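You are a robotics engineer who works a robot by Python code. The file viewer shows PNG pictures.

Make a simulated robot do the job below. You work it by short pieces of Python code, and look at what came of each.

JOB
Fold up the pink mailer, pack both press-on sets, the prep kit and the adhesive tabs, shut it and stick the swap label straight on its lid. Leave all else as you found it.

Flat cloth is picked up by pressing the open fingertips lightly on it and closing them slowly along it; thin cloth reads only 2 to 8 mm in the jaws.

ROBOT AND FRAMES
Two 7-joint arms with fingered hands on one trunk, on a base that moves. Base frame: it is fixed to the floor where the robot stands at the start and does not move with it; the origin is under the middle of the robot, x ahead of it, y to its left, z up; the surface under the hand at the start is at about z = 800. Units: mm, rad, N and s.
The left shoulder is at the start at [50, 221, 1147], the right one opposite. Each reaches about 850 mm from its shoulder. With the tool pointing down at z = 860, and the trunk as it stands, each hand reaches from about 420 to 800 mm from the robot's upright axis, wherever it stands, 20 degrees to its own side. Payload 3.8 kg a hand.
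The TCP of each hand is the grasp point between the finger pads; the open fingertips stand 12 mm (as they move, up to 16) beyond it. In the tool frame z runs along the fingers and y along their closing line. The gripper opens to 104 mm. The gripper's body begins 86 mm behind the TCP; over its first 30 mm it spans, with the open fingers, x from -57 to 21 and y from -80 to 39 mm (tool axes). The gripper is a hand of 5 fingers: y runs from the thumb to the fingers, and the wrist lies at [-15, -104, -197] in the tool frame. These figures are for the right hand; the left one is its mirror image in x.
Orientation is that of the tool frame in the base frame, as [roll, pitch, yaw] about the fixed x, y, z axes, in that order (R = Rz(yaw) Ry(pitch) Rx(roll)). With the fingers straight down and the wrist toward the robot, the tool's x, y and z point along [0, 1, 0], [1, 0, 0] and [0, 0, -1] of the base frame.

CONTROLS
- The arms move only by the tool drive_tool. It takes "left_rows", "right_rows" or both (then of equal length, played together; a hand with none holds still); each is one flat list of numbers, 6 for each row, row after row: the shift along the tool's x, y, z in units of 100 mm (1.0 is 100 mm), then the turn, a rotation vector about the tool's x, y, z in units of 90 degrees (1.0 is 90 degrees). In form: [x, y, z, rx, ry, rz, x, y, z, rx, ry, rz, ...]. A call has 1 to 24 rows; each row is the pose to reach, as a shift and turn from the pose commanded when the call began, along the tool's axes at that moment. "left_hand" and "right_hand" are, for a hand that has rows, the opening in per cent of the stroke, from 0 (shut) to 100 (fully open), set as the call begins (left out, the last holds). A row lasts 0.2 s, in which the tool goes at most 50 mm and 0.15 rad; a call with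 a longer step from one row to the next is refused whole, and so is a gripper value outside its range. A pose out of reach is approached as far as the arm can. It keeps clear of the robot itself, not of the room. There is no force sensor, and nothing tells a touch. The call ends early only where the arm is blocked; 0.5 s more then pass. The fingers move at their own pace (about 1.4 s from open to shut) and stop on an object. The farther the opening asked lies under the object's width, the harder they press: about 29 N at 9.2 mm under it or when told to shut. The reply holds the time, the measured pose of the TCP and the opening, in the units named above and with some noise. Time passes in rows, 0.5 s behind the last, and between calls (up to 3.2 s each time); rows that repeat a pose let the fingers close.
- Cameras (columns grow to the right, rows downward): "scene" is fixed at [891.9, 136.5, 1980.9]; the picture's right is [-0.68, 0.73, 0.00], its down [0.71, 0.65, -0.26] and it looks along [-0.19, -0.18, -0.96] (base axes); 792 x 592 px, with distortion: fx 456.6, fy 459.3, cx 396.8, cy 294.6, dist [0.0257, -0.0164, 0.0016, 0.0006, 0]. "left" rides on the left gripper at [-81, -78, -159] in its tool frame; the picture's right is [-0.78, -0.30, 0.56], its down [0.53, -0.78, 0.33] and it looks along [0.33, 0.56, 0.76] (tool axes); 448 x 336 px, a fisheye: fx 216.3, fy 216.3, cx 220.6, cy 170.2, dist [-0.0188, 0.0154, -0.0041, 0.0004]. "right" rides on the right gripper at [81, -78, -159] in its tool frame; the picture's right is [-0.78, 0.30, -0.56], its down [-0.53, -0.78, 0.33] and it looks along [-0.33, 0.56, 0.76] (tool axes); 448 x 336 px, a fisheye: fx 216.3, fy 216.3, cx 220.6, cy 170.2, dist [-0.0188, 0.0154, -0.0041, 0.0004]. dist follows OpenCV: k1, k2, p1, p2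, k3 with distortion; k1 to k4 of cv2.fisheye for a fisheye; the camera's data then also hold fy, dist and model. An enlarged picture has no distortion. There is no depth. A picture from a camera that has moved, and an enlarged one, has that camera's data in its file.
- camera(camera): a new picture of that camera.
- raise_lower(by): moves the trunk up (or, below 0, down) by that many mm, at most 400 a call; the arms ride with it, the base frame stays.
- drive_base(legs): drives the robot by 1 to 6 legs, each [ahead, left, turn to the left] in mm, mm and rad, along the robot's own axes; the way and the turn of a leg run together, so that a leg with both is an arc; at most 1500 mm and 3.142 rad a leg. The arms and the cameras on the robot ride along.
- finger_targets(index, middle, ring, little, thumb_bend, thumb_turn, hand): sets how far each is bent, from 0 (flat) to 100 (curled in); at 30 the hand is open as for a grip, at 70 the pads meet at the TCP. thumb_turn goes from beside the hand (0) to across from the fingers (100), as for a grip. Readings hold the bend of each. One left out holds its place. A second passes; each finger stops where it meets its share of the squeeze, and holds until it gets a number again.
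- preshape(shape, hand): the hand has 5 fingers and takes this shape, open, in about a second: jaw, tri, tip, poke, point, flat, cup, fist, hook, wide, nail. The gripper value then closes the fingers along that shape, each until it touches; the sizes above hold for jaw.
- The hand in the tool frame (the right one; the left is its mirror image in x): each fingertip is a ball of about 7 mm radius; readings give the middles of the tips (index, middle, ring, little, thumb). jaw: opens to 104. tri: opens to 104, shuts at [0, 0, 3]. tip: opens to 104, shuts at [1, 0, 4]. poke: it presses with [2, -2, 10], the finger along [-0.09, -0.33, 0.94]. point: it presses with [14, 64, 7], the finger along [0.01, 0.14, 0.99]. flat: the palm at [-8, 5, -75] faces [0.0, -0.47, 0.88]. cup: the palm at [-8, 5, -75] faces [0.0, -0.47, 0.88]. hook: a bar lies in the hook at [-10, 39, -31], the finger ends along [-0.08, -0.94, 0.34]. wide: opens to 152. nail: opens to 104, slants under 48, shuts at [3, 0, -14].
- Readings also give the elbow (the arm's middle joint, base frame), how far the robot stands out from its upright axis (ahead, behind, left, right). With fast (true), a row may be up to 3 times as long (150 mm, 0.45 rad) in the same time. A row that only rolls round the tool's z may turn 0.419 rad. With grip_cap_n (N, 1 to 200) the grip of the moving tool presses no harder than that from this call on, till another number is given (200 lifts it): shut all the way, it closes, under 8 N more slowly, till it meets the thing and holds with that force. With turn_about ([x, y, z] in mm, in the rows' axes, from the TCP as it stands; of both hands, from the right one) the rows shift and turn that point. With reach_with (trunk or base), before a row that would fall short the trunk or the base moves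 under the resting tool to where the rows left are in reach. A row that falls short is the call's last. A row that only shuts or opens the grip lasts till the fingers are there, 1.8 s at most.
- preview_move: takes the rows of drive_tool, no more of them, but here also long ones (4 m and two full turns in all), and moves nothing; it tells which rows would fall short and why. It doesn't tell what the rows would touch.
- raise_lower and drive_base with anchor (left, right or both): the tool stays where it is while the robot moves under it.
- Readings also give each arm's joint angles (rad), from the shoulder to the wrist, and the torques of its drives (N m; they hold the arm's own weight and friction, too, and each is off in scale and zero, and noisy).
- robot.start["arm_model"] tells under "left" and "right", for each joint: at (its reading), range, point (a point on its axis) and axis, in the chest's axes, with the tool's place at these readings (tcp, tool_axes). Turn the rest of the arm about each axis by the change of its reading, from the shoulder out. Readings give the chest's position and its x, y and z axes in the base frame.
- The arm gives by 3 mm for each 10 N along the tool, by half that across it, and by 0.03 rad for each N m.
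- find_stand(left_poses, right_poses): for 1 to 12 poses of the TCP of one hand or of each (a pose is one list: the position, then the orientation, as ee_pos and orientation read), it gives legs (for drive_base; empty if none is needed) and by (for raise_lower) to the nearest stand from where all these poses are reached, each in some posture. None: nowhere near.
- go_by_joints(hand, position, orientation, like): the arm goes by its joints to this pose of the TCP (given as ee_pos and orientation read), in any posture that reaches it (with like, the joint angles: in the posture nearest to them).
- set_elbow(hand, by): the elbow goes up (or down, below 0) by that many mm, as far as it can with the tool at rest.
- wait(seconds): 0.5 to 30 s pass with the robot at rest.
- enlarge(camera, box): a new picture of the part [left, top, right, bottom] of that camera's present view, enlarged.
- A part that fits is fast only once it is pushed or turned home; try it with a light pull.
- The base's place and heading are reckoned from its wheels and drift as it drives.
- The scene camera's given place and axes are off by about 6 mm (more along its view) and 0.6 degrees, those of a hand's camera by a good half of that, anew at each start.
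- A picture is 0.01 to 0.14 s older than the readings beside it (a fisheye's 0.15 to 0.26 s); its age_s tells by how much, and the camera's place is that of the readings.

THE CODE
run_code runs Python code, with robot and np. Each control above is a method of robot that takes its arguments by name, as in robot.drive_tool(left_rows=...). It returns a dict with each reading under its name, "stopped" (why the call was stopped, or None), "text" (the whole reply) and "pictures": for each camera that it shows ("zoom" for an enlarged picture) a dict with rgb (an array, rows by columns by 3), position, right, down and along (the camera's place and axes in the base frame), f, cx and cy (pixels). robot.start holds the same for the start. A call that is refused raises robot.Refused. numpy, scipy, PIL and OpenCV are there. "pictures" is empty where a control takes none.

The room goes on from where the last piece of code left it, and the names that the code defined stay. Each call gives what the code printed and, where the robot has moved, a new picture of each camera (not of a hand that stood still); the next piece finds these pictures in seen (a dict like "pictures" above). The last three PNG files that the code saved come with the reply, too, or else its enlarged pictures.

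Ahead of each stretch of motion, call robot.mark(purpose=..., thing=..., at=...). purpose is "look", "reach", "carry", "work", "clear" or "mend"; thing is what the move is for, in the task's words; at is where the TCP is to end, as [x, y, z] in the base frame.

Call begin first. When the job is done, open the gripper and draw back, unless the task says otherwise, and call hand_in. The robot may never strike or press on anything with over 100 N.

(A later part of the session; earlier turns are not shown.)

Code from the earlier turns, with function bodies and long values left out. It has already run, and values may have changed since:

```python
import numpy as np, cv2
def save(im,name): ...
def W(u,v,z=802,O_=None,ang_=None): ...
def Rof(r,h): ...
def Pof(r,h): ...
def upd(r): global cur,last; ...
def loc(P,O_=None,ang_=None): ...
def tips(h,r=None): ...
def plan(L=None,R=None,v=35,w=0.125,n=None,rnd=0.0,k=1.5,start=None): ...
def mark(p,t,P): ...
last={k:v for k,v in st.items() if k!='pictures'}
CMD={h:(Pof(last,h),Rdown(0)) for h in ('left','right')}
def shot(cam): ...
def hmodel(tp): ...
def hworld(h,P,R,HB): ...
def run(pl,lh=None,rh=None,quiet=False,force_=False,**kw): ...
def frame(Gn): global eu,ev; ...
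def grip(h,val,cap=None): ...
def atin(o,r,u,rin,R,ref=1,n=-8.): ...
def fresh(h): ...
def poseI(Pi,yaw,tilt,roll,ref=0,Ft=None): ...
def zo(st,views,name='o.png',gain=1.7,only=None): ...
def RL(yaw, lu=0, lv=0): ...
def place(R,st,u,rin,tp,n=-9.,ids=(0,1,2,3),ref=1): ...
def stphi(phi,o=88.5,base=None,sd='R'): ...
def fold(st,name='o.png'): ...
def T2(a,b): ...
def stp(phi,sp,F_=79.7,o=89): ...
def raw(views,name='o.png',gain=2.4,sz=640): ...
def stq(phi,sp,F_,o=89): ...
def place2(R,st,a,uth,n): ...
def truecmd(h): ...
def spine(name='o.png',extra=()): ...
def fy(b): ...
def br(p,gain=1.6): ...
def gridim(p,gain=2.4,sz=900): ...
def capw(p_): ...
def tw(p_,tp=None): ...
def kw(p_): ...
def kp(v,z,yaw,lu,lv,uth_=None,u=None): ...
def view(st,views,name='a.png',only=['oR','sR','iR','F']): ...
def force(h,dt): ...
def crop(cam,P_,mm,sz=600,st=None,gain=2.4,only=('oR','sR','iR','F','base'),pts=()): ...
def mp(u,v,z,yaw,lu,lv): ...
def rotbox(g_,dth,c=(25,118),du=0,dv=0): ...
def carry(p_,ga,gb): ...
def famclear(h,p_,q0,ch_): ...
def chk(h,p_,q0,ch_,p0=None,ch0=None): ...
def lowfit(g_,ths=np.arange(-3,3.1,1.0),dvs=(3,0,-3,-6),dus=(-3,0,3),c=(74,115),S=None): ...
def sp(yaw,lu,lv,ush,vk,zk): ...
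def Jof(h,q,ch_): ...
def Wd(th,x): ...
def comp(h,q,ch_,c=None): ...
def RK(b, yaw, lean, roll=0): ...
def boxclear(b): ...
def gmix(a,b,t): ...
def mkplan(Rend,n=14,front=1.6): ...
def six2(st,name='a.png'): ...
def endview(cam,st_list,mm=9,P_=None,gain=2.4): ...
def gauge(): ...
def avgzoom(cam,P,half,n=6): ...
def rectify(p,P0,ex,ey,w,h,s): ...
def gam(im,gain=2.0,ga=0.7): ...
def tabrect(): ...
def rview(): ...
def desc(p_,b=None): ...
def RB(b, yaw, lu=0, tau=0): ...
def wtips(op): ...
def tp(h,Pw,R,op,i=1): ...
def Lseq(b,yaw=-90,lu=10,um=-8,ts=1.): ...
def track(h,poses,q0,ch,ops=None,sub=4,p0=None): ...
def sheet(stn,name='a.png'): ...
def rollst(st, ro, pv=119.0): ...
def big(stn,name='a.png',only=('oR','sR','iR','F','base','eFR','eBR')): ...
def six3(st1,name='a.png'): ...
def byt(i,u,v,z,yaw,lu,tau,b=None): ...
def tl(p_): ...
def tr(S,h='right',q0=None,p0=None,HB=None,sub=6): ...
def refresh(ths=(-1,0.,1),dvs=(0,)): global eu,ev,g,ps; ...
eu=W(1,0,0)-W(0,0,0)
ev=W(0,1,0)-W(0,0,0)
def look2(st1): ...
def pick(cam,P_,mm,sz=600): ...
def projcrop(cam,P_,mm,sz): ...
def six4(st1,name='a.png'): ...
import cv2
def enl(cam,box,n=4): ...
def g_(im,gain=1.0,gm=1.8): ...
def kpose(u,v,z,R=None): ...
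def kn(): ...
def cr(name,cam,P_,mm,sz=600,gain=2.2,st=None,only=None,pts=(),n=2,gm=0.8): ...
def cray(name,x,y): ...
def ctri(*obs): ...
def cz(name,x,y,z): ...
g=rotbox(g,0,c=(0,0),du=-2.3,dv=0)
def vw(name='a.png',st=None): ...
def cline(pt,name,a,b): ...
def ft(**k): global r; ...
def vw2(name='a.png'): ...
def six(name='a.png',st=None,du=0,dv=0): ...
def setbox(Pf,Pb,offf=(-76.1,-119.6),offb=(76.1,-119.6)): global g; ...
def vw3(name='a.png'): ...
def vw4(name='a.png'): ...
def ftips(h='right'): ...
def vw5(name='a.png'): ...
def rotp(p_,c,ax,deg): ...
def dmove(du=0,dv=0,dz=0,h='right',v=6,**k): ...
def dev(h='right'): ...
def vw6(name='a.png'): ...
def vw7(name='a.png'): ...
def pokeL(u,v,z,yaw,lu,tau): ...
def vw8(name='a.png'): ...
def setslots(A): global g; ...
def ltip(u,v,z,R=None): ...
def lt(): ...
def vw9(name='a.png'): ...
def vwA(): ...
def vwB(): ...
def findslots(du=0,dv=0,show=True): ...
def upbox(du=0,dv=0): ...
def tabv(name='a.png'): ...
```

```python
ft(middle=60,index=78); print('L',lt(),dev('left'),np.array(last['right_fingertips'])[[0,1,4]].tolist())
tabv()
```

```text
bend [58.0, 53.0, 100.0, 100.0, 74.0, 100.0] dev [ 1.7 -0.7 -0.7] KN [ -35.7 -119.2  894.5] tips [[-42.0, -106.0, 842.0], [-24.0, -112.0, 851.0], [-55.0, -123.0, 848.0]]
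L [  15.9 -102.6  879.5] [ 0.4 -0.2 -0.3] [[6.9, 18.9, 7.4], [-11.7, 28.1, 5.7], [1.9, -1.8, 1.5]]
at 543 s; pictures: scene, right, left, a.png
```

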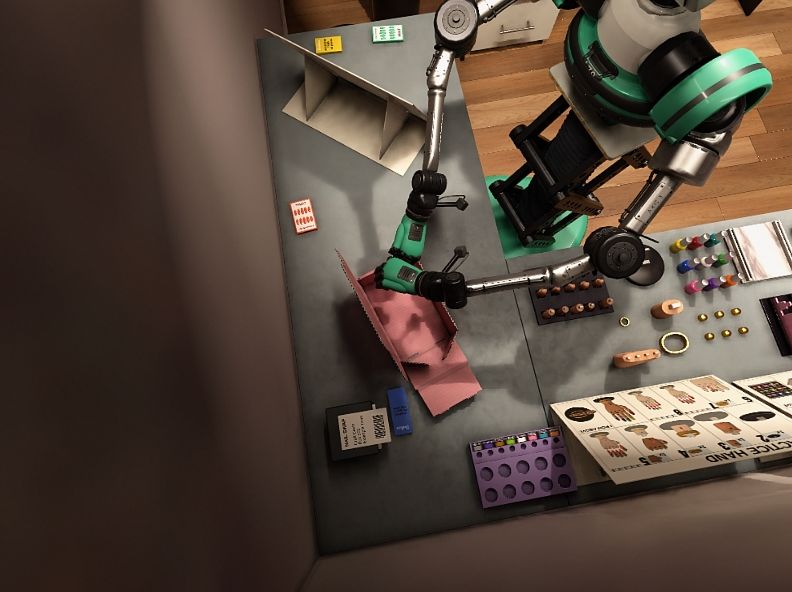

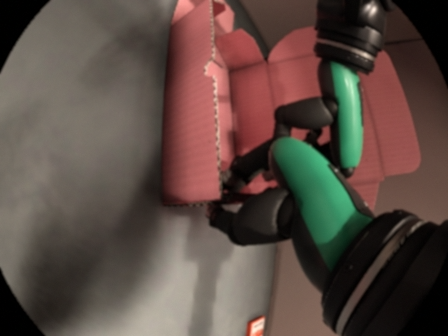

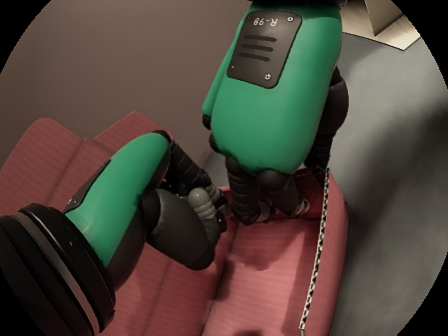

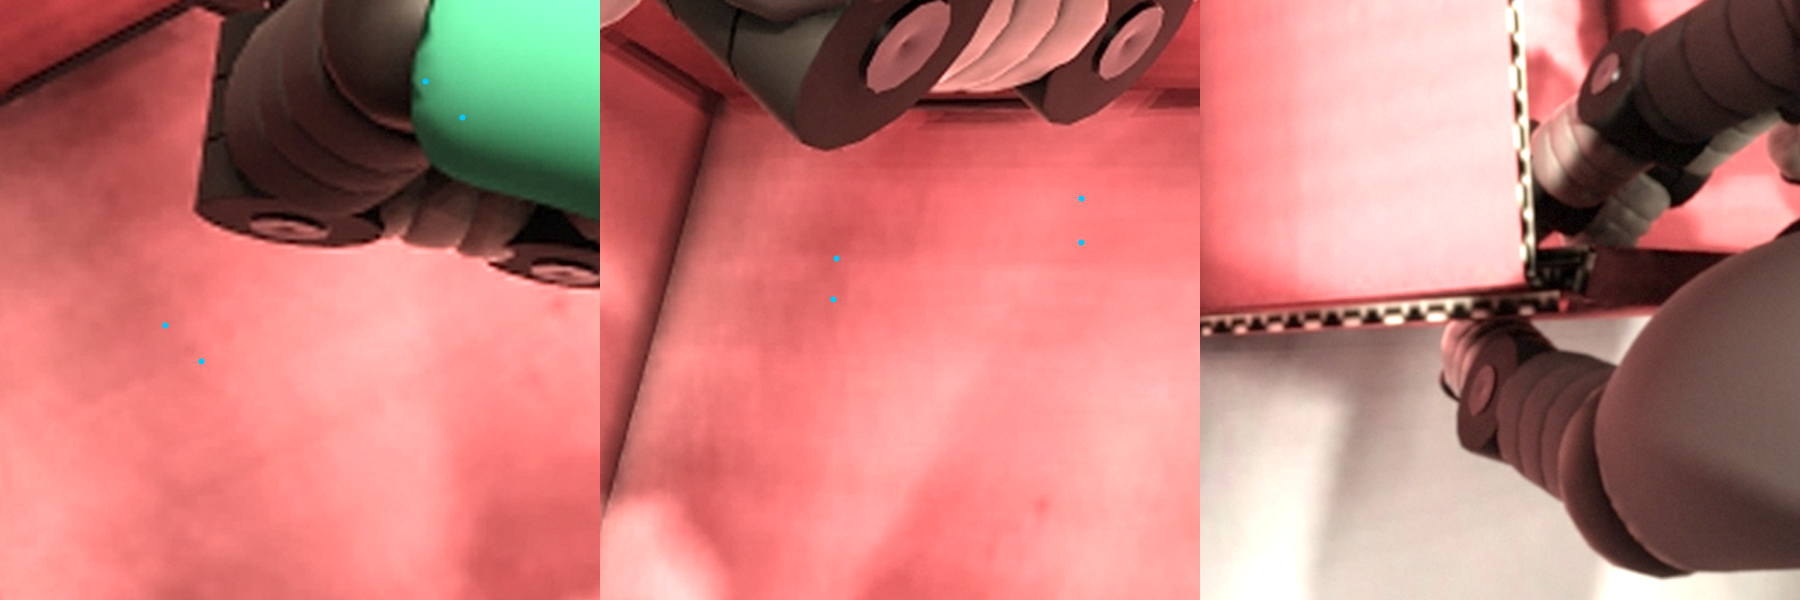

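```python
g=rotbox(g,-17,c=(-50,-117)); frame(g)
print(upbox())
print(g['x'],g['y'],g['th']); print('L',lt(),'R',loc(tips('right'))[[0,1,4]].round().tolist(),'KN',kn(),desc(CMD['right']),desc(CMD['left']))
save(cr('s9','scene',W(30,80,830),260,sz=1100,gain=1.7,n=1),'b.png')
tabv()
```

```text
slots found 1
False
679.8651572267682 -29.99408024894106 -19.62815956264501
L [  8.8 -84.  879.5] R [[-45.0, -104.0, 842.0], [-27.0, -104.0, 851.0], [-53.0, -124.0, 848.0]] KN [ -35.7 -114.9  894.5] ([-53.0, -123.0, 851.0], 'y', [0.47, 0.88, 0.06], 'z', [0.37, -0.14, -0.92]) ([9.0, -83.0, 882.0], 'y', [0.5, -0.78, 0.36], 'z', [0.3, -0.24, -0.93])
at 543 s; pictures: s.png, b.png, a.png
```

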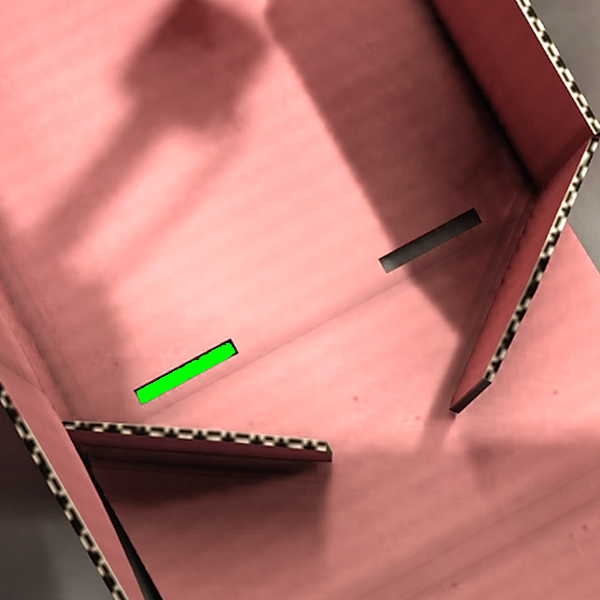

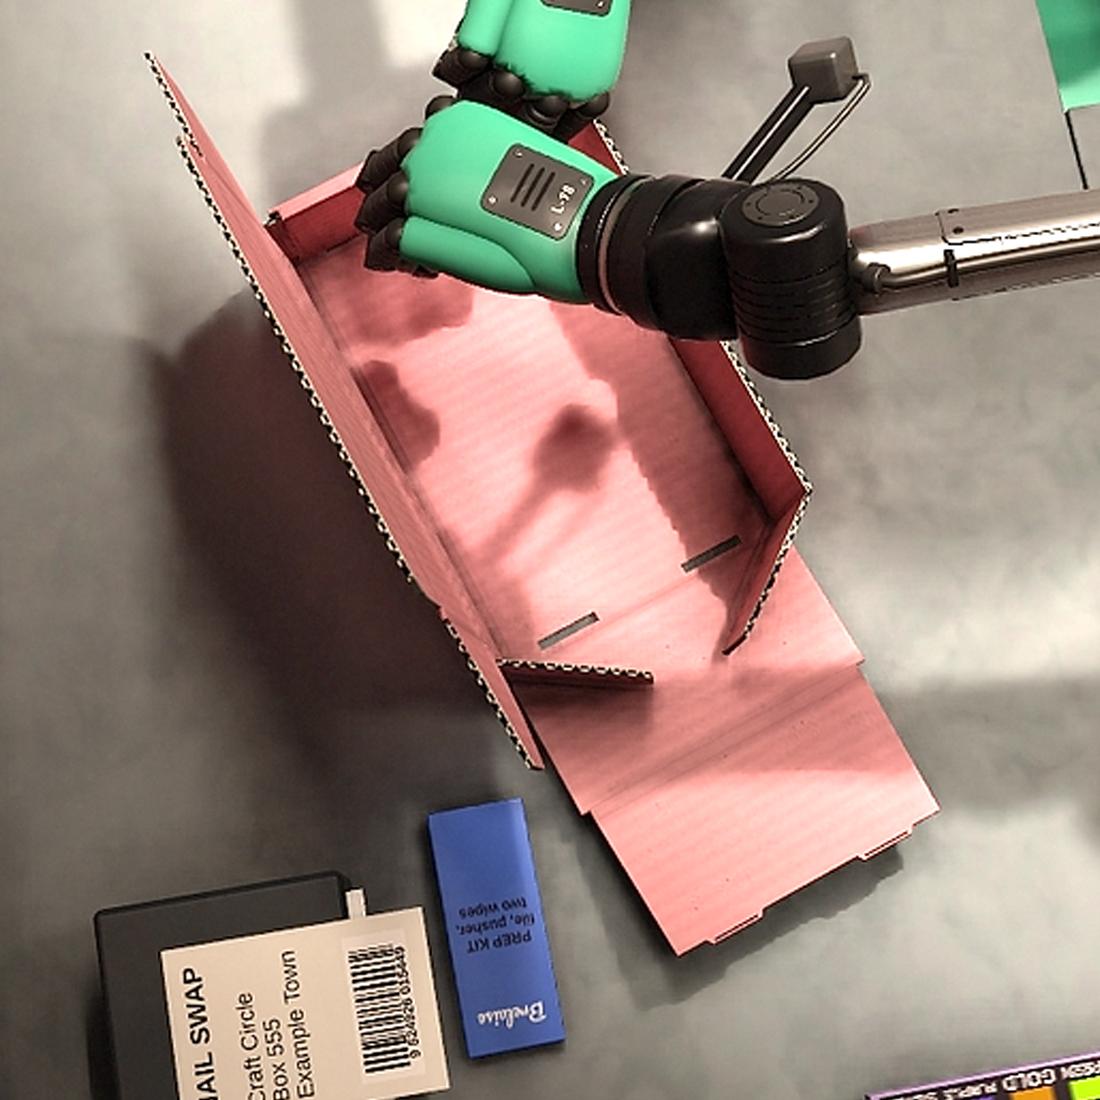

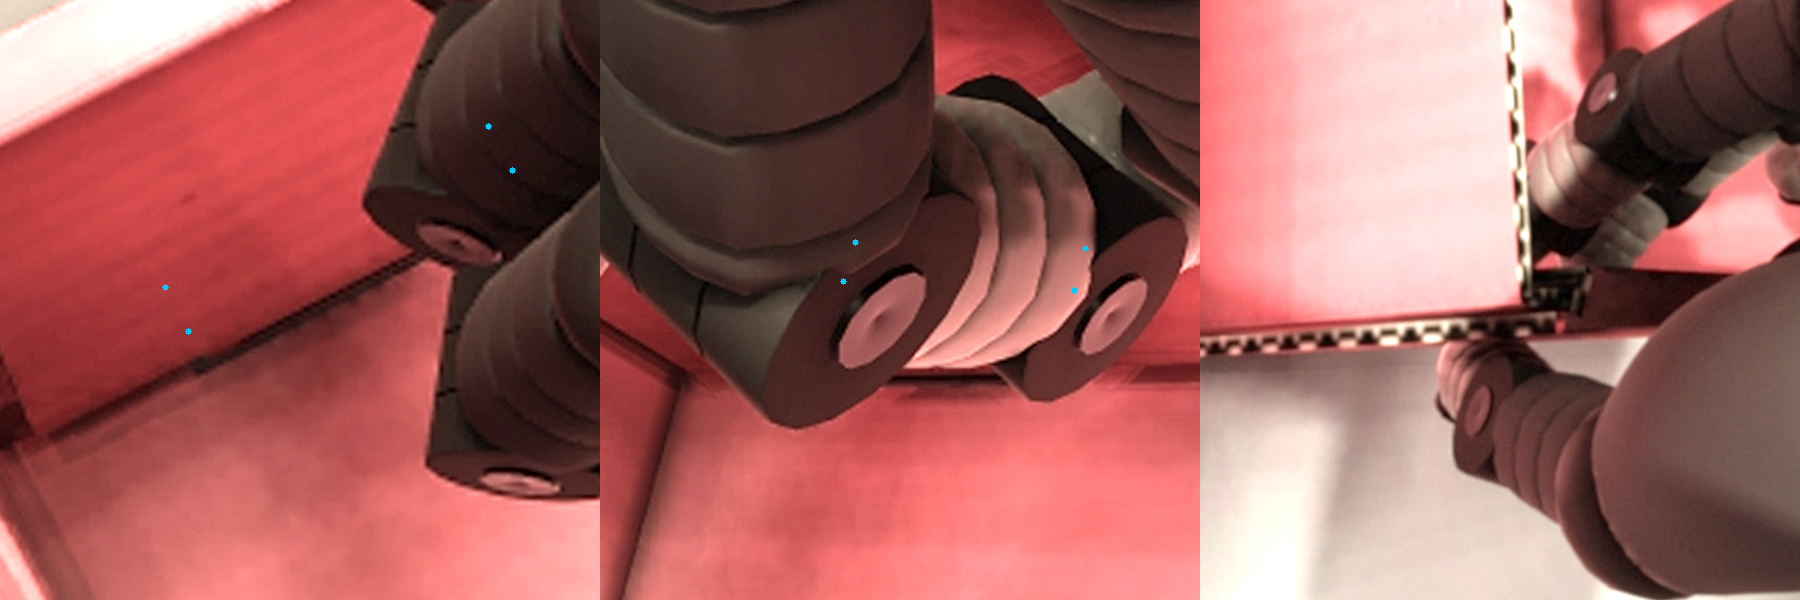

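```python
import inspect
ps=shot('scene')
im1=cv2.resize(gam(ps['rgb'],1.5,0.9),None,fx=1.2,fy=1.2)
im2=cr('o','scene',W(60,0,830),260,sz=710,gain=1.8,n=3)
save(np.hstack([im1[:710],im2]),'a.png')
pl_=shot('left'); pr_=shot('right')
save(np.hstack([cv2.resize(gam(pl_['rgb'],2.0,0.8),None,fx=2,fy=2),cv2.resize(gam(pr_['rgb'],2.0,0.8),None,fx=2,fy=2)]),'b.png')
print(last['text'])
```

```text
clock: 543.3
left_ee_pos: [660.7, -110.9, 881.7]
left_orientation: [2.772, -0.113, 0.276]
left_opening: 0.0
left_shape: poke
left_bend: [71.0, 93.0, 95.0, 96.0, 100.0, 100.0]
left_fingertips: [[-1.3, 0.1, 2.3], [9.3, -3.7, -47.1], [24.6, -6.2, -55.3], [36.9, -8.1, -61.3], [-6.4, -3.0, -40.9]]
left_joint angles: [0.969, 0.546, -1.019, 0.997, 1.838, -0.62, -1.138]
left_joint torques: [11.55, 2.0, 7.53, 2.95, 0.67, 0.7, -0.09]
left_elbow: [353.6, 242.4, 1096.2]
right_ee_pos: [590.3, -128.6, 850.3]
right_orientation: [3.079, 0.4, 2.283]
right_opening: 7.2
right_shape: fingers
right_bend: [58.0, 53.0, 100.0, 100.0, 74.0, 100.0]
right_fingertips: [[6.9, 18.9, 7.4], [-11.7, 28.1, 5.7], [-27.3, -5.0, -62.6], [-36.1, -9.9, -66.7], [1.9, -1.8, 1.5]]
right_joint angles: [1.374, 0.112, -1.871, 1.087, -2.255, 0.483, -2.899]
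right_joint torques: [16.65, -1.47, 6.06, 0.06, -0.14, -0.46, 0.06]
right_elbow: [206.1, -320.6, 1162.8]
trunk travel left (down, up): [-317.0, 139.0]
robot x, y, heading: [2.6, 0.9, -0.368]
stands out: [701.0, 345.0, 426.0, 331.0]
chest position: [-12.9, 4.5, 1245.1]
chest axes: [[0.9324, -0.3574, -0.0532], [0.3579, 0.9338, -0.0002], [0.0497, -0.0189, 0.9986]]
at 543 s; pictures: a.png, b.png
```

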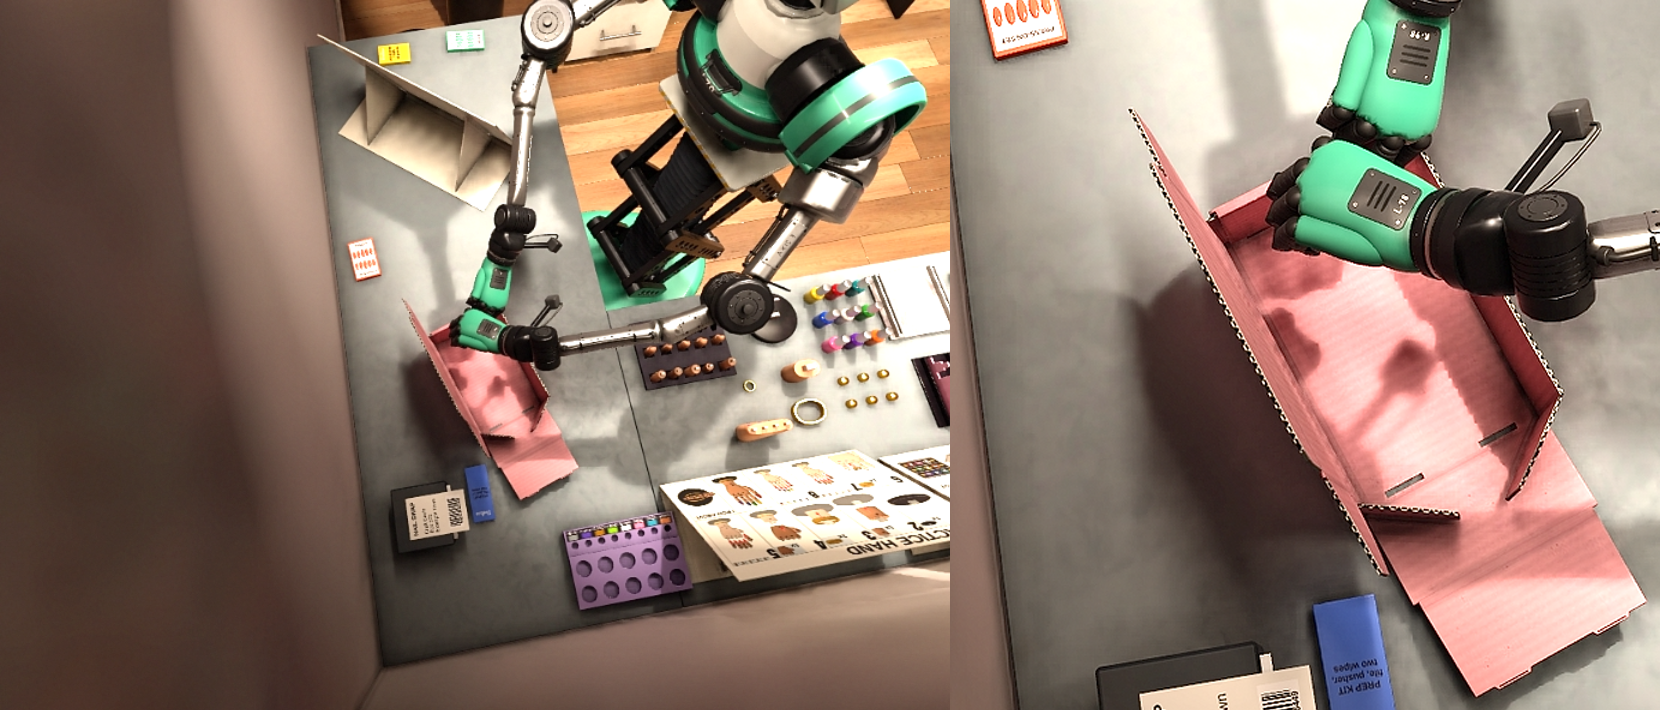

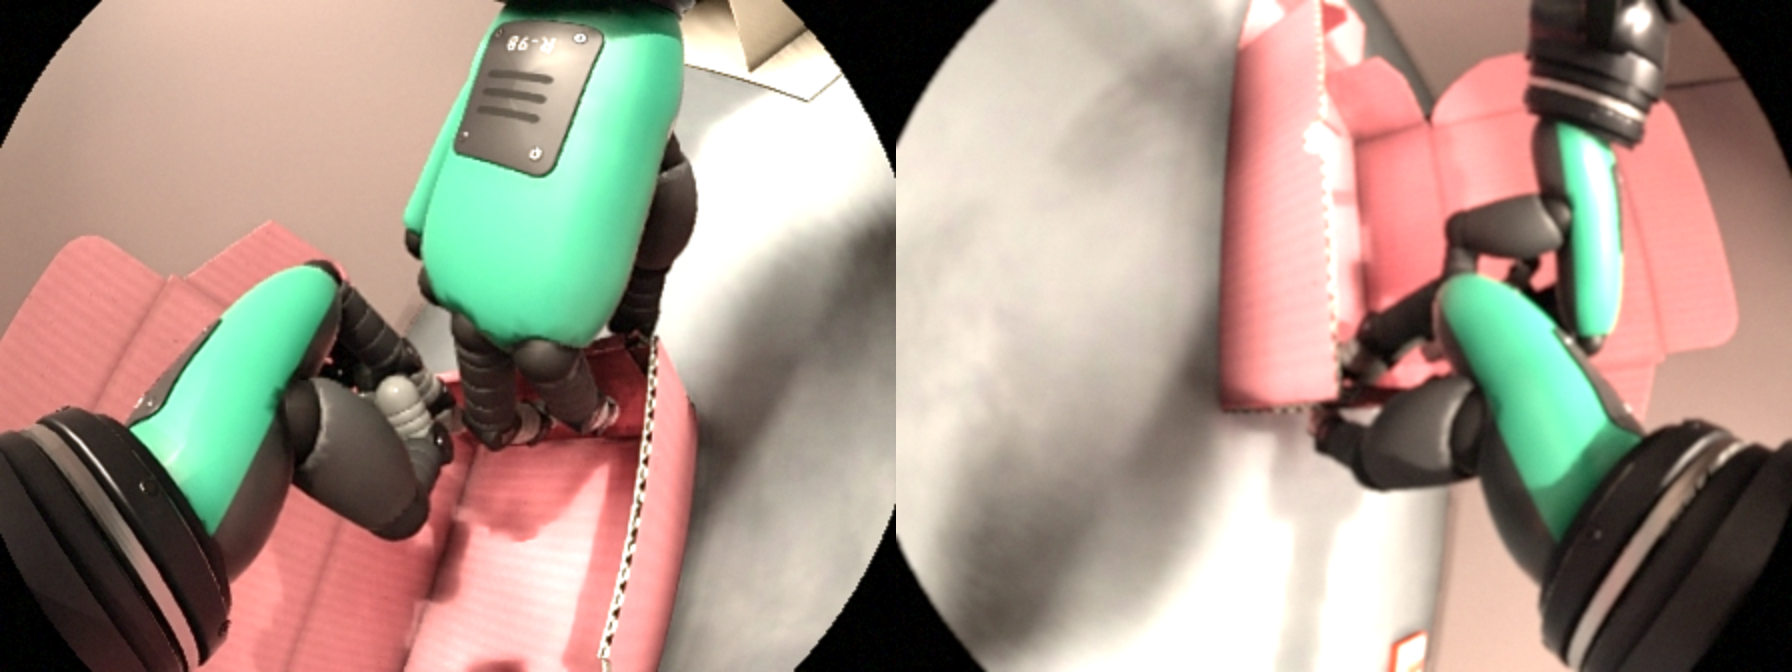

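```python
pts=[W(u,112,804) for u in (-54,-25,25,54)]
a=cr('s3','scene',W(0,112,804),70,sz=700,gain=1.8,n=4,pts=pts)
b=cr('l3','left',W(-10,-108,806),70,sz=700,gain=2.4,n=3,pts=[W(u,v,804.2) for u in (-54,-25,25,54) for v in (-110,-114.2)])
save(np.hstack([a,b]),'a.png')
```

```text
at 543 s; pictures: a.png
```

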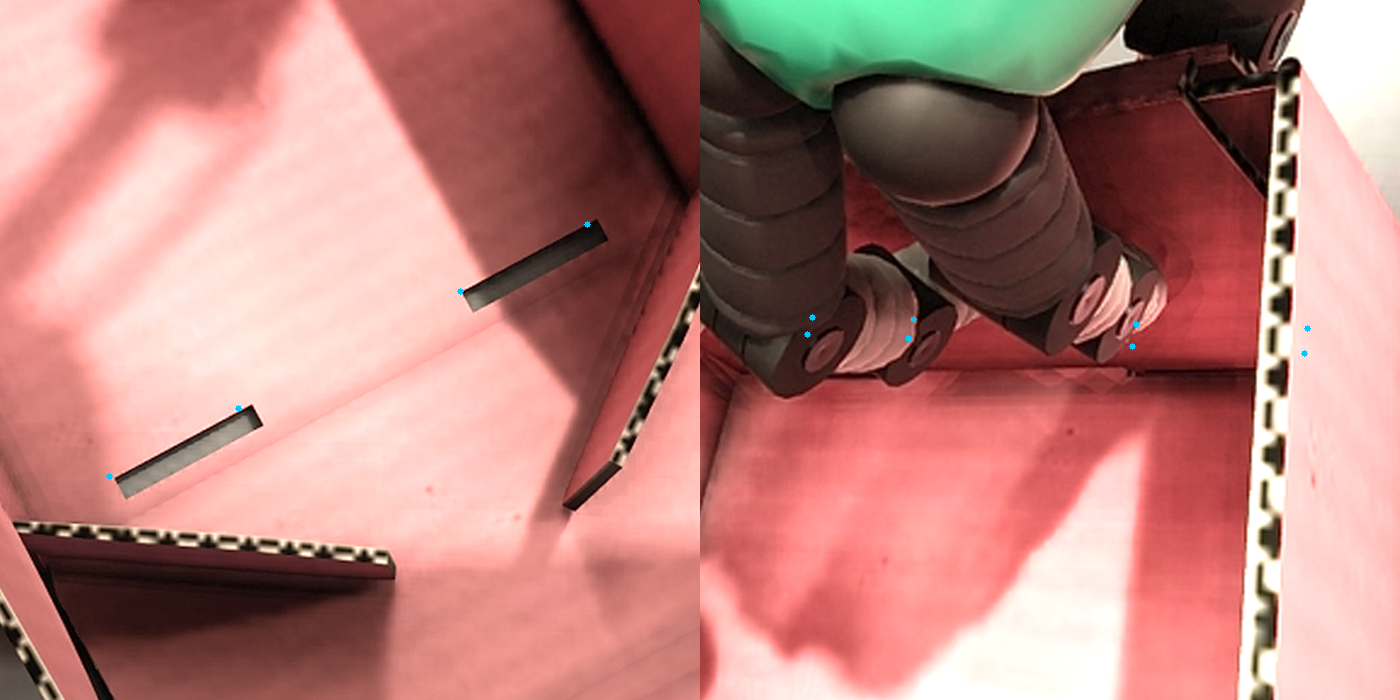

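```python
setslots([cz('s3',x,y,804) for x,y in ((602,229),(468,301),(257,415),(121,488))])
print(g)
print('left tip',lt(),'right tips',loc(tips('right')).round(1))
pts=[W(u,v,804.2) for u in (25,54) for v in (-110,-114.2)]
a=cr('s6','scene',W(50,-108,805),28,sz=620,gain=2.8,n=6,pts=pts)
b=cr('s5','scene',W(55,-114,878),28,sz=620,gain=2.2,n=5,pts=[W(u,v,878) for u in (40,74) for v in (-112,-118.5)])
c=cr('l5','left',W(-20,-108,805),45,sz=620,gain=3,n=4)
save(np.hstack([a,b,c]),'a.png')
```

```text
dth 0.58 centre moved [-0.3  2.6]
{'x': np.float64(680.4290256177436), 'y': np.float64(-27.4734868930707), 'z': 803.0, 'th': np.float64(-19.04892388652301), 'F': 78, 'eFL': 58, 'eFR': 90, 'B': 89, 'eBL': 90, 'oL': 8.082133002899251, 'rL': 3, 'eBR': 90, 'lid': -2, 'oR': 90, 'dL': 0.6678078301980896, 'sR': 33, 'iR': 92}
left tip [  8.2 -86.7 879.5] right tips [[ -45.9 -106.3  841.9]
 [ -27.3 -106.6  851.2]
 [ -55.9 -133.2  918.2]
 [ -52.7 -141.   925.1]
 [ -54.  -125.9  848.1]]
at 543 s; pictures: a.png
```

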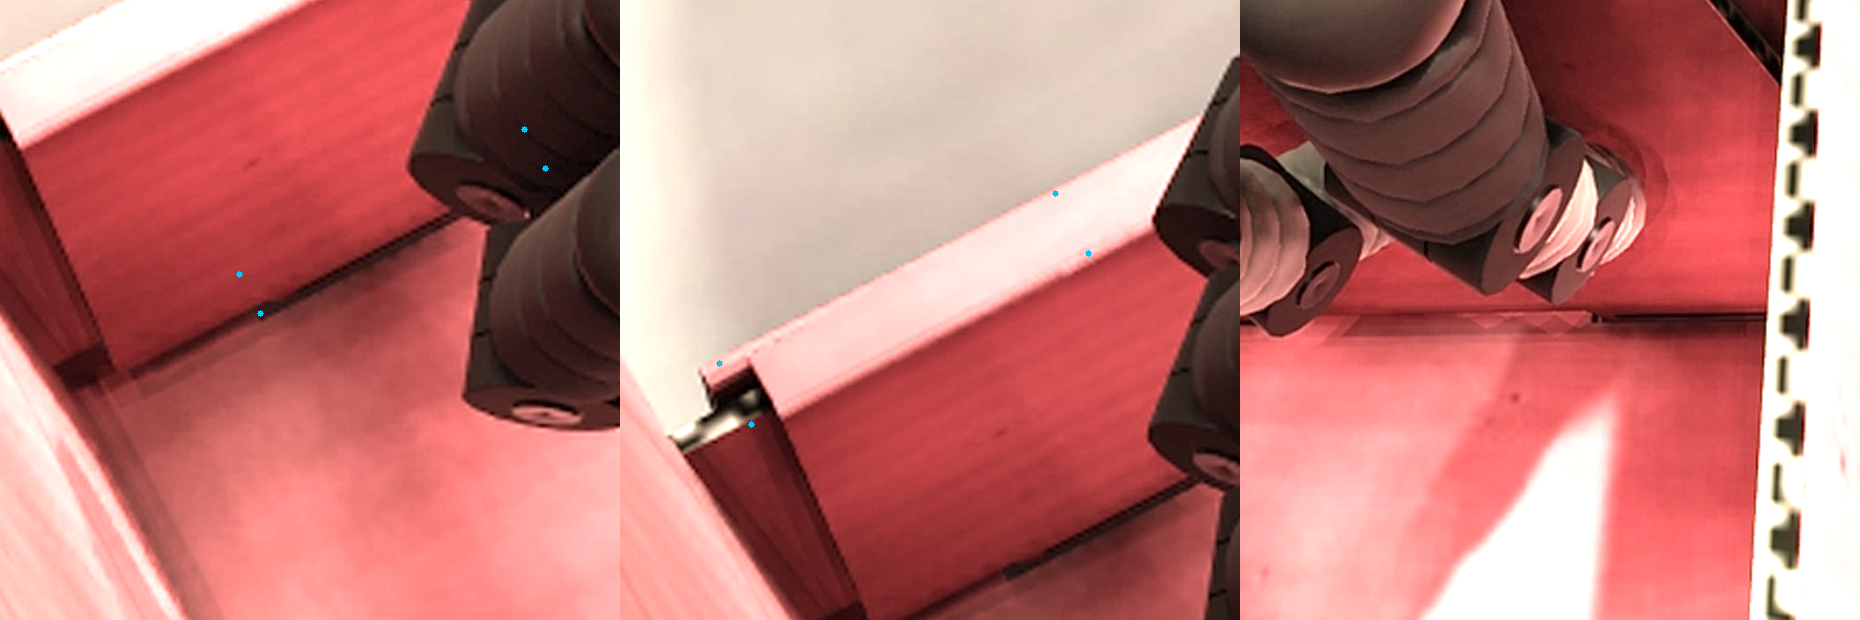

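```python
X=cz('l5',360,318,804.2); print(loc(X))
p0=shot('left'); print('left cam',loc(np.array(p0['position'])).round())
a=cr('l6','left',X,9,sz=620,gain=4,n=8)
Y=cz('s6',262,306,804.2); print(loc(Y))
b=cr('s7','scene',Y,9,sz=620,gain=3.2,n=10)
c=cr('l7','left',W(-66,-114,876),22,sz=620,gain=4,n=6)
save(np.hstack([a,b,c]),'a.png')
```

```text
[ -26.72 -107.53  804.2 ]
left cam [-144.  -30.  993.]
[  53.63 -110.6   804.2 ]
at 543 s; pictures: a.png
```

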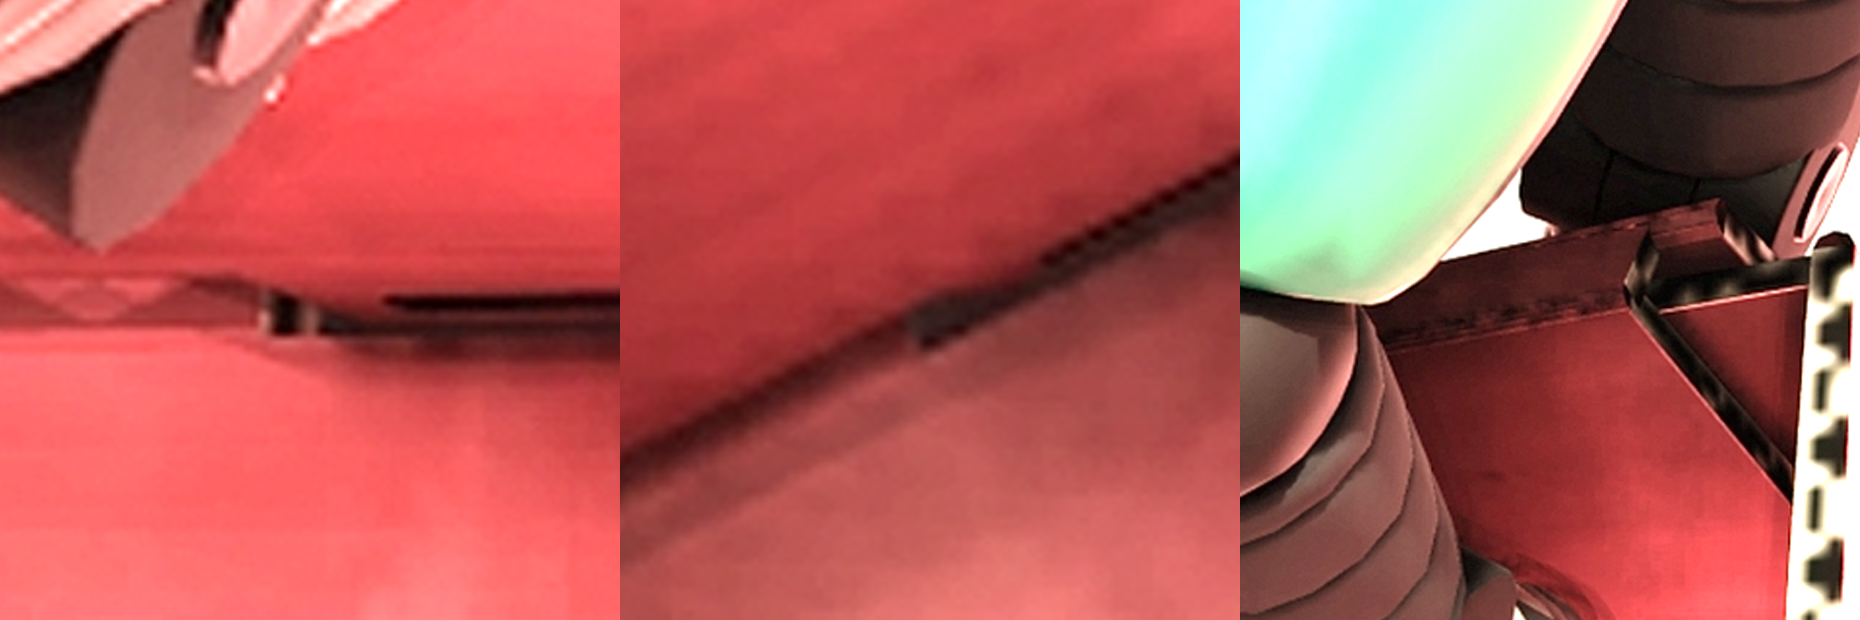

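```python
print(desc(CMD['left'][1]) if False else '')
R0=CMD['left'][1]; R1=RB(g,-80,10,20)
from scipy.spatial.transform import Rotation as Ro
print('angle',np.degrees(Ro.from_matrix(R0.T@R1).magnitude()))
mark('reach','right side wall ridge of the mailer',ltip(16,-112.5,886)[0])
pl=plan(L=[ltip(9,-88,892),ltip(13,-103,895),ltip(16,-112.5,892),ltip(16,-112.5,886)],v=12)
r=run(pl,quiet=True)
print(lt(),dev('left'))
a=cr('l7','left',W(16,-113,880),22,sz=620,gain=3,n=3,pts=[tips('left')[0]])
b=cr('r7','right',W(16,-113,880),30,sz=620,gain=3,n=3,pts=[tips('left')[0]])
c=cr('s7','scene',W(16,-113,880),45,sz=620,gain=2.2,n=3,pts=[tips('left')[0]])
save(np.hstack([a,b,c]),'a.png')
```

```text
angle 25.279023428315426
[  15.1 -113.1  885.1] [-0.9 -0.6 -0.3]
at 546 s; pictures: scene, left, a.png
```

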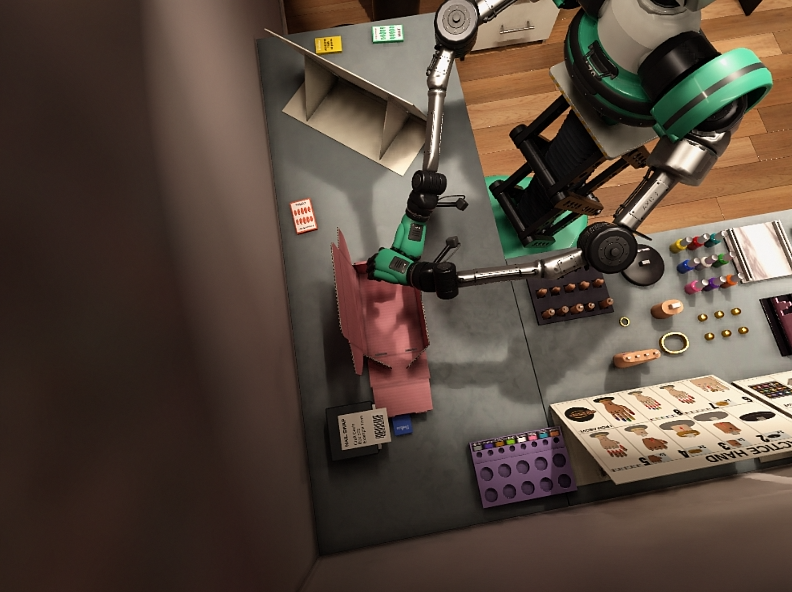

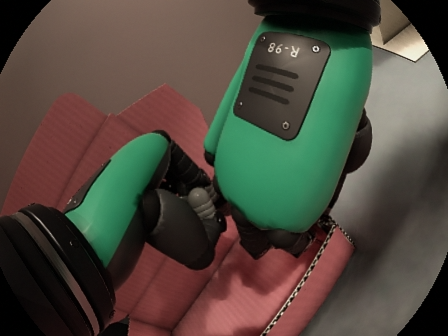

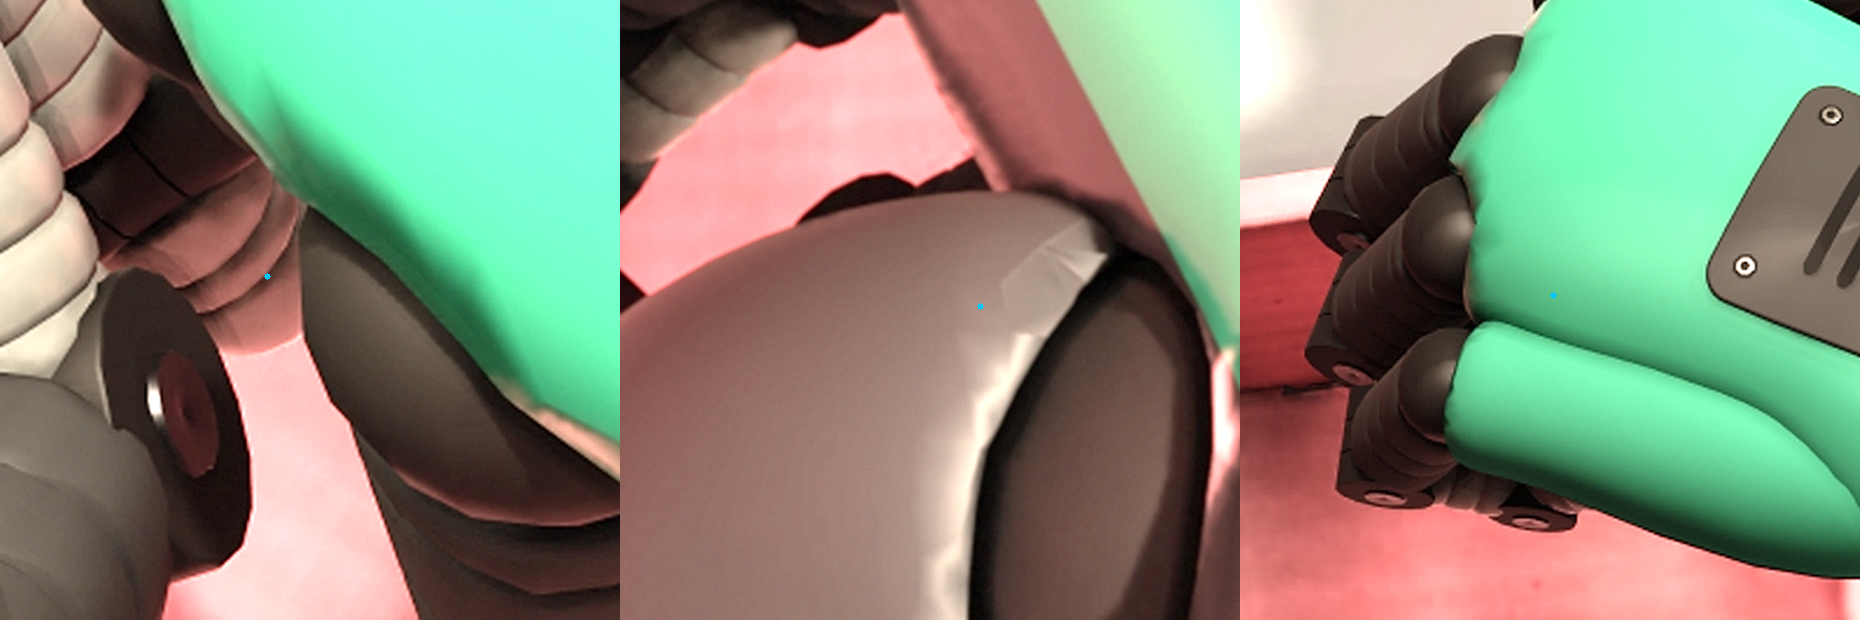

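```python
print(last['right_bend'],loc(tips('right')).round(1))
a=cr('s3','scene',np.array([790,60,804.]),90,sz=700,gain=1.8,n=4)
b=cr('o','scene',np.array([780,0,830.]),260,sz=700,gain=1.8,n=3)
save(np.hstack([a,b]),'a.png')
print(loc(np.array(Pof(last,'left'))),Rof(last,'left').T@np.array([eu,ev,[0,0,1]]).T)
```

```text
[58.0, 58.0, 100.0, 100.0, 75.0, 100.0] [[ -46.1 -106.6  843.1]
 [ -29.9 -111.4  851.7]
 [ -55.7 -133.5  918.1]
 [ -52.6 -141.3  925. ]
 [ -54.7 -123.9  849.2]]
[  15.95 -111.85  888.7 ] [[ 0.82  0.57  0.11]
 [ 0.5  -0.79  0.36]
 [ 0.29 -0.24 -0.93]]
at 546 s; pictures: a.png
```

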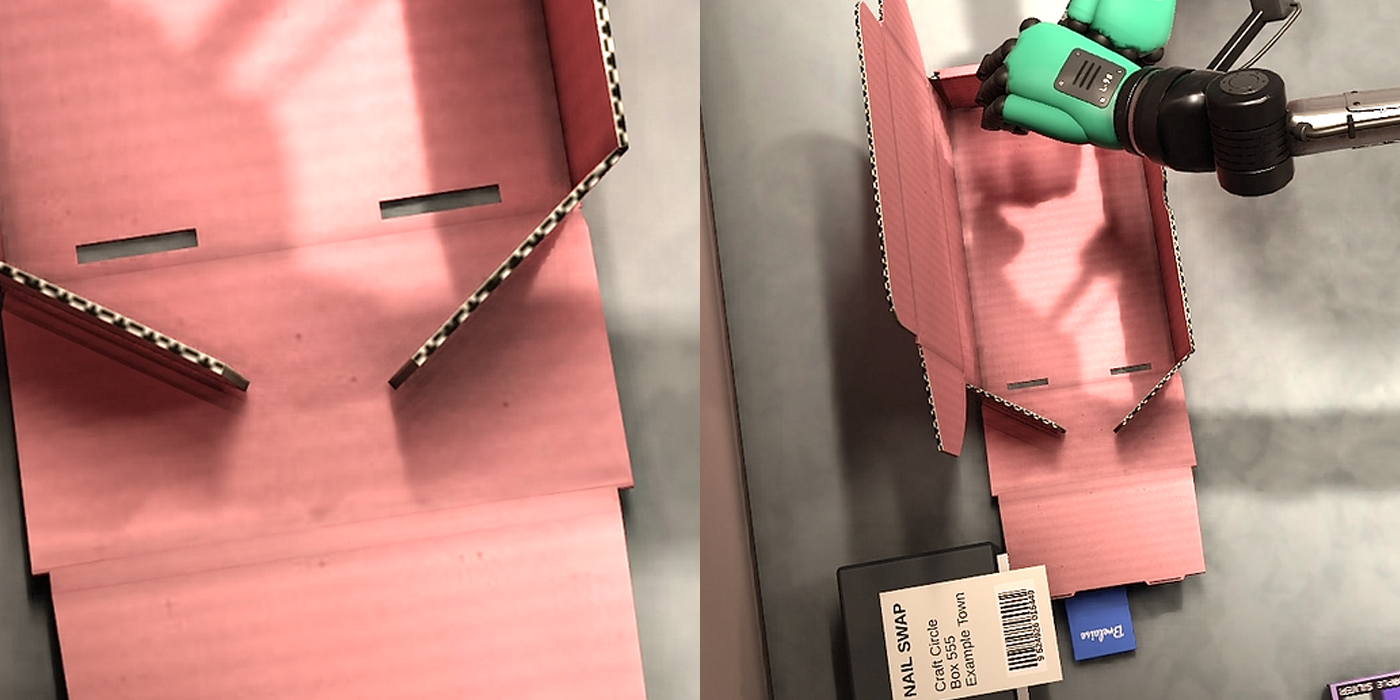

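```python
setslots([cz('s3',x,y,804) for x,y in ((499,194),(381,210),(197,238),(77,255))])
print(g)
print('left tip',lt(),'right tips',loc(tips('right')).round(1))
pts=[W(u,v,804.2) for u in (25,54) for v in (-110,-114.2)]
a=cr('s6','scene',W(50,-108,805),22,sz=620,gain=2.8,n=6,pts=pts)
b=cr('s5','scene',W(55,-114,878),28,sz=620,gain=2.2,n=5,pts=[W(u,v,878) for u in (40,74) for v in (-112,-118.5)])
c=cr('l5','left',W(-20,-112,850),60,sz=620,gain=3,n=4,pts=[tips('left')[0]])
save(np.hstack([a,b,c]),'a.png')
a=cr('d1','scene',np.array([900,60,830.]),70,sz=620,gain=2.2,n=4)
b=cr('d2','right',W(-60,-112,855),50,sz=620,gain=2.2,n=2)
save(np.hstack([a,b]),'b.png')
```

```text
dth -19.83 centre moved [ 35.7 -22.5]
{'x': np.float64(706.804249912564), 'y': np.float64(-60.386335325666096), 'z': 803.0, 'th': np.float64(-38.88293078414748), 'F': 78, 'eFL': 58, 'eFR': 90, 'B': 89, 'eBL': 90, 'oL': 8.082133002899251, 'rL': 3, 'eBR': 90, 'lid': -2, 'oR': 90, 'dL': 0.6678078301980896, 'sR': 33, 'iR': 92}
left tip [ 11.4 -92.2 885.1] right tips [[ -48.4 -106.9  843.1]
 [ -31.6 -105.8  851.7]
 [ -48.3 -135.4  918.1]
 [ -42.7 -141.7  925. ]
 [ -50.6 -126.   849.2]]
at 546 s; pictures: a.png, b.png
```

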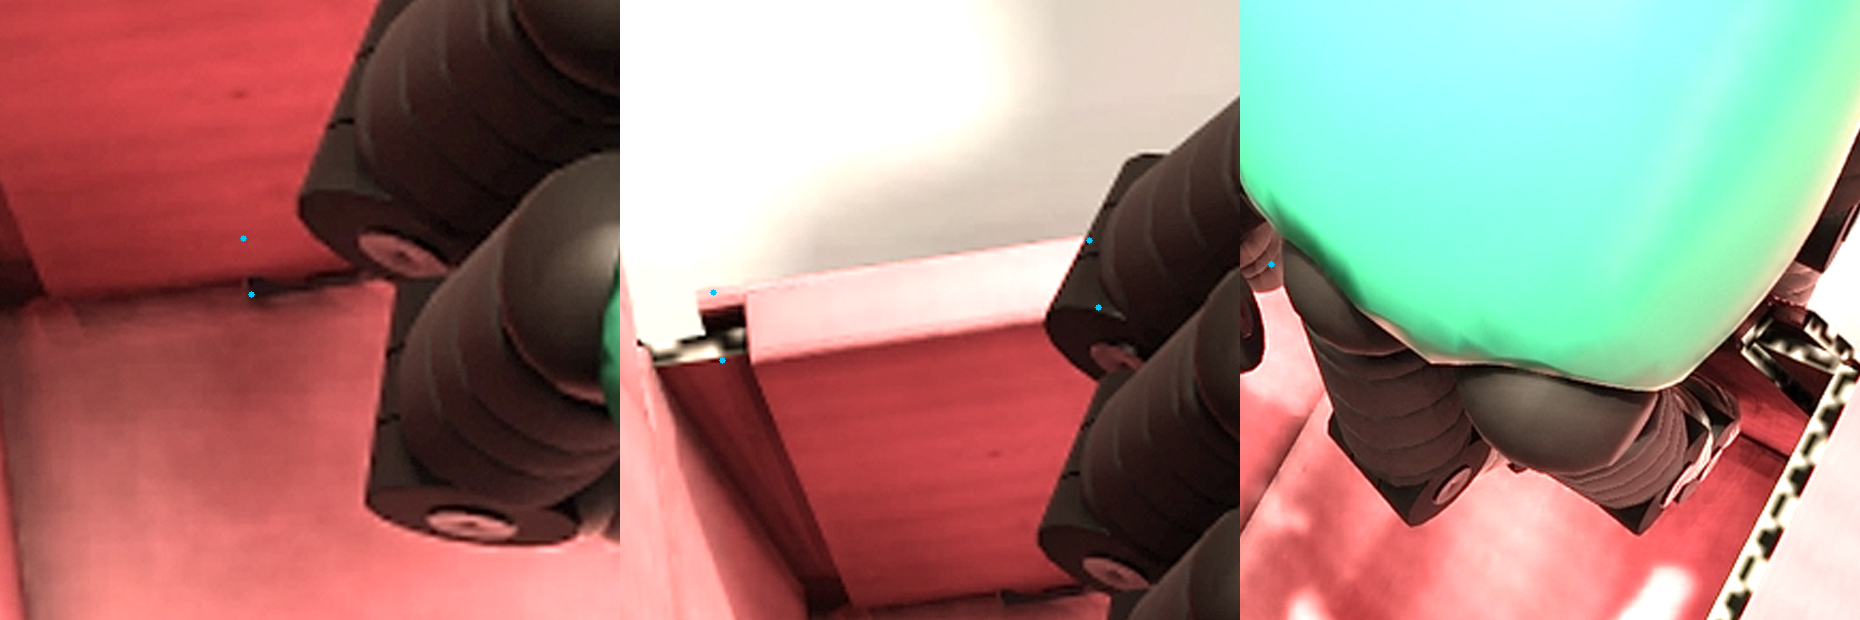

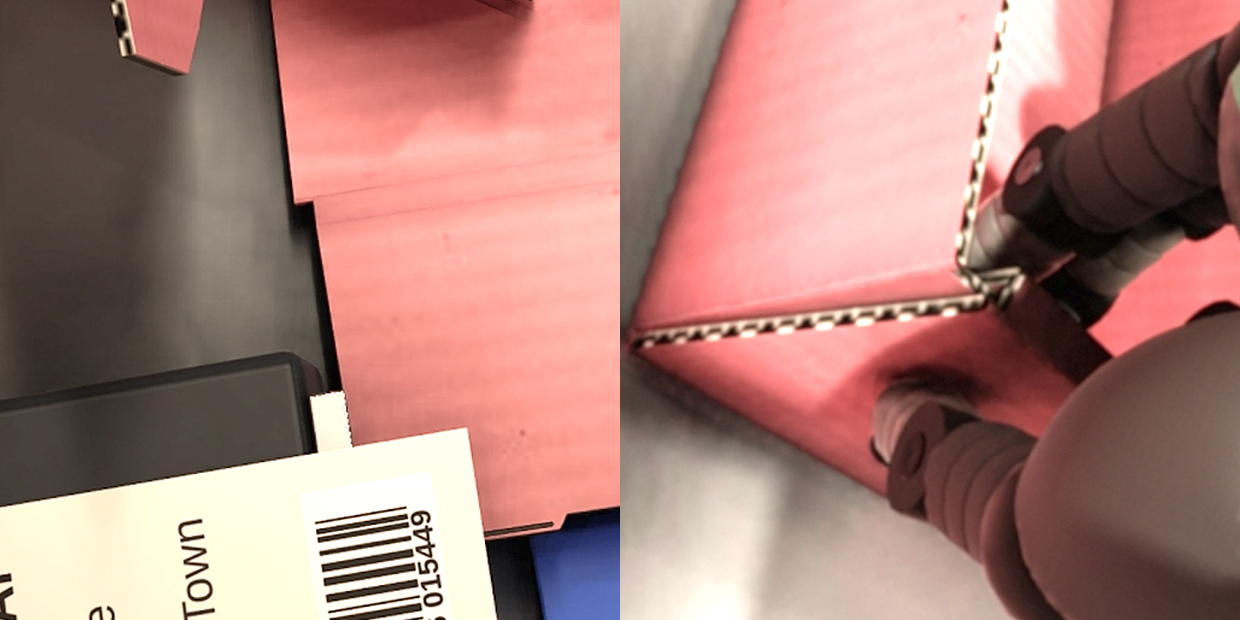

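```python
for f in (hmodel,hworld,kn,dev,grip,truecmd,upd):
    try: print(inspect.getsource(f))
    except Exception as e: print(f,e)
print(kn())
PR,RR=Pof(last,'right'),Rof(last,'right')
print('right axes in box',np.round(np.array([eu,ev,[0,0,1]])@RR,2))
PL,RL_=Pof(last,'left'),Rof(last,'left')
print('left axes in box',np.round(np.array([eu,ev,[0,0,1]])@RL_,2))
a=cr('s8','scene',W(0,-120,920),90,sz=700,gain=1.8,n=3,pts=[W(16,-112.5,886),W(30,-112.5,886),tips('left')[0]])
b=cr('r8','right',W(0,-112,900),90,sz=700,gain=2.2,n=2,pts=[W(16,-112.5,886),W(30,-112.5,886),tips('left')[0]])
save(np.hstack([a,b]),'a.png')
```

```text
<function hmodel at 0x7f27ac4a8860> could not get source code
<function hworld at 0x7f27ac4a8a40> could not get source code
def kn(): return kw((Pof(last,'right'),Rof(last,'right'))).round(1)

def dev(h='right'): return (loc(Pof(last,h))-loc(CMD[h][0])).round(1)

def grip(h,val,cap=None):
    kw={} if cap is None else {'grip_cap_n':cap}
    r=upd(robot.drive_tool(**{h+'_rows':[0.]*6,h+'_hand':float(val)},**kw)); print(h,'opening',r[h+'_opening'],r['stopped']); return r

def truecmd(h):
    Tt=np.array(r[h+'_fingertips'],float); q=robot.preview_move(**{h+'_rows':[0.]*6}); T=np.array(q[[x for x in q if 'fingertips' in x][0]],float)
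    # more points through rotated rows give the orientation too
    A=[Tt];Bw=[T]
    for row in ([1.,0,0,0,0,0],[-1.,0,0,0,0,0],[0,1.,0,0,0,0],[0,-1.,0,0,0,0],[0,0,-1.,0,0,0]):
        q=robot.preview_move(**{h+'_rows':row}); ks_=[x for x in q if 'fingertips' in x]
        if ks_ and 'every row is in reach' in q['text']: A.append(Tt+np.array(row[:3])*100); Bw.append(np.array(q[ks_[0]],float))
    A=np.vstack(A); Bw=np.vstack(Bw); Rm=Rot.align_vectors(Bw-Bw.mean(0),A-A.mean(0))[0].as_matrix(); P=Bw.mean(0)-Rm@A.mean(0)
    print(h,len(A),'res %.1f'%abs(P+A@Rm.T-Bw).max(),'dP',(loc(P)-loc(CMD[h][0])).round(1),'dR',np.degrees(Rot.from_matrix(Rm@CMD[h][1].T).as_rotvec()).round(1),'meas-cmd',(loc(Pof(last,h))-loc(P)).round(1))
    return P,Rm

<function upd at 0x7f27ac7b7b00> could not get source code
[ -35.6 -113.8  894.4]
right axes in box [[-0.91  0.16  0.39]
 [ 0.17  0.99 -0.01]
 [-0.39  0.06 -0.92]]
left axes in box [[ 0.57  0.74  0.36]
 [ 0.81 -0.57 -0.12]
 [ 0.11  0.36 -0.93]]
at 546 s; pictures: a.png
```

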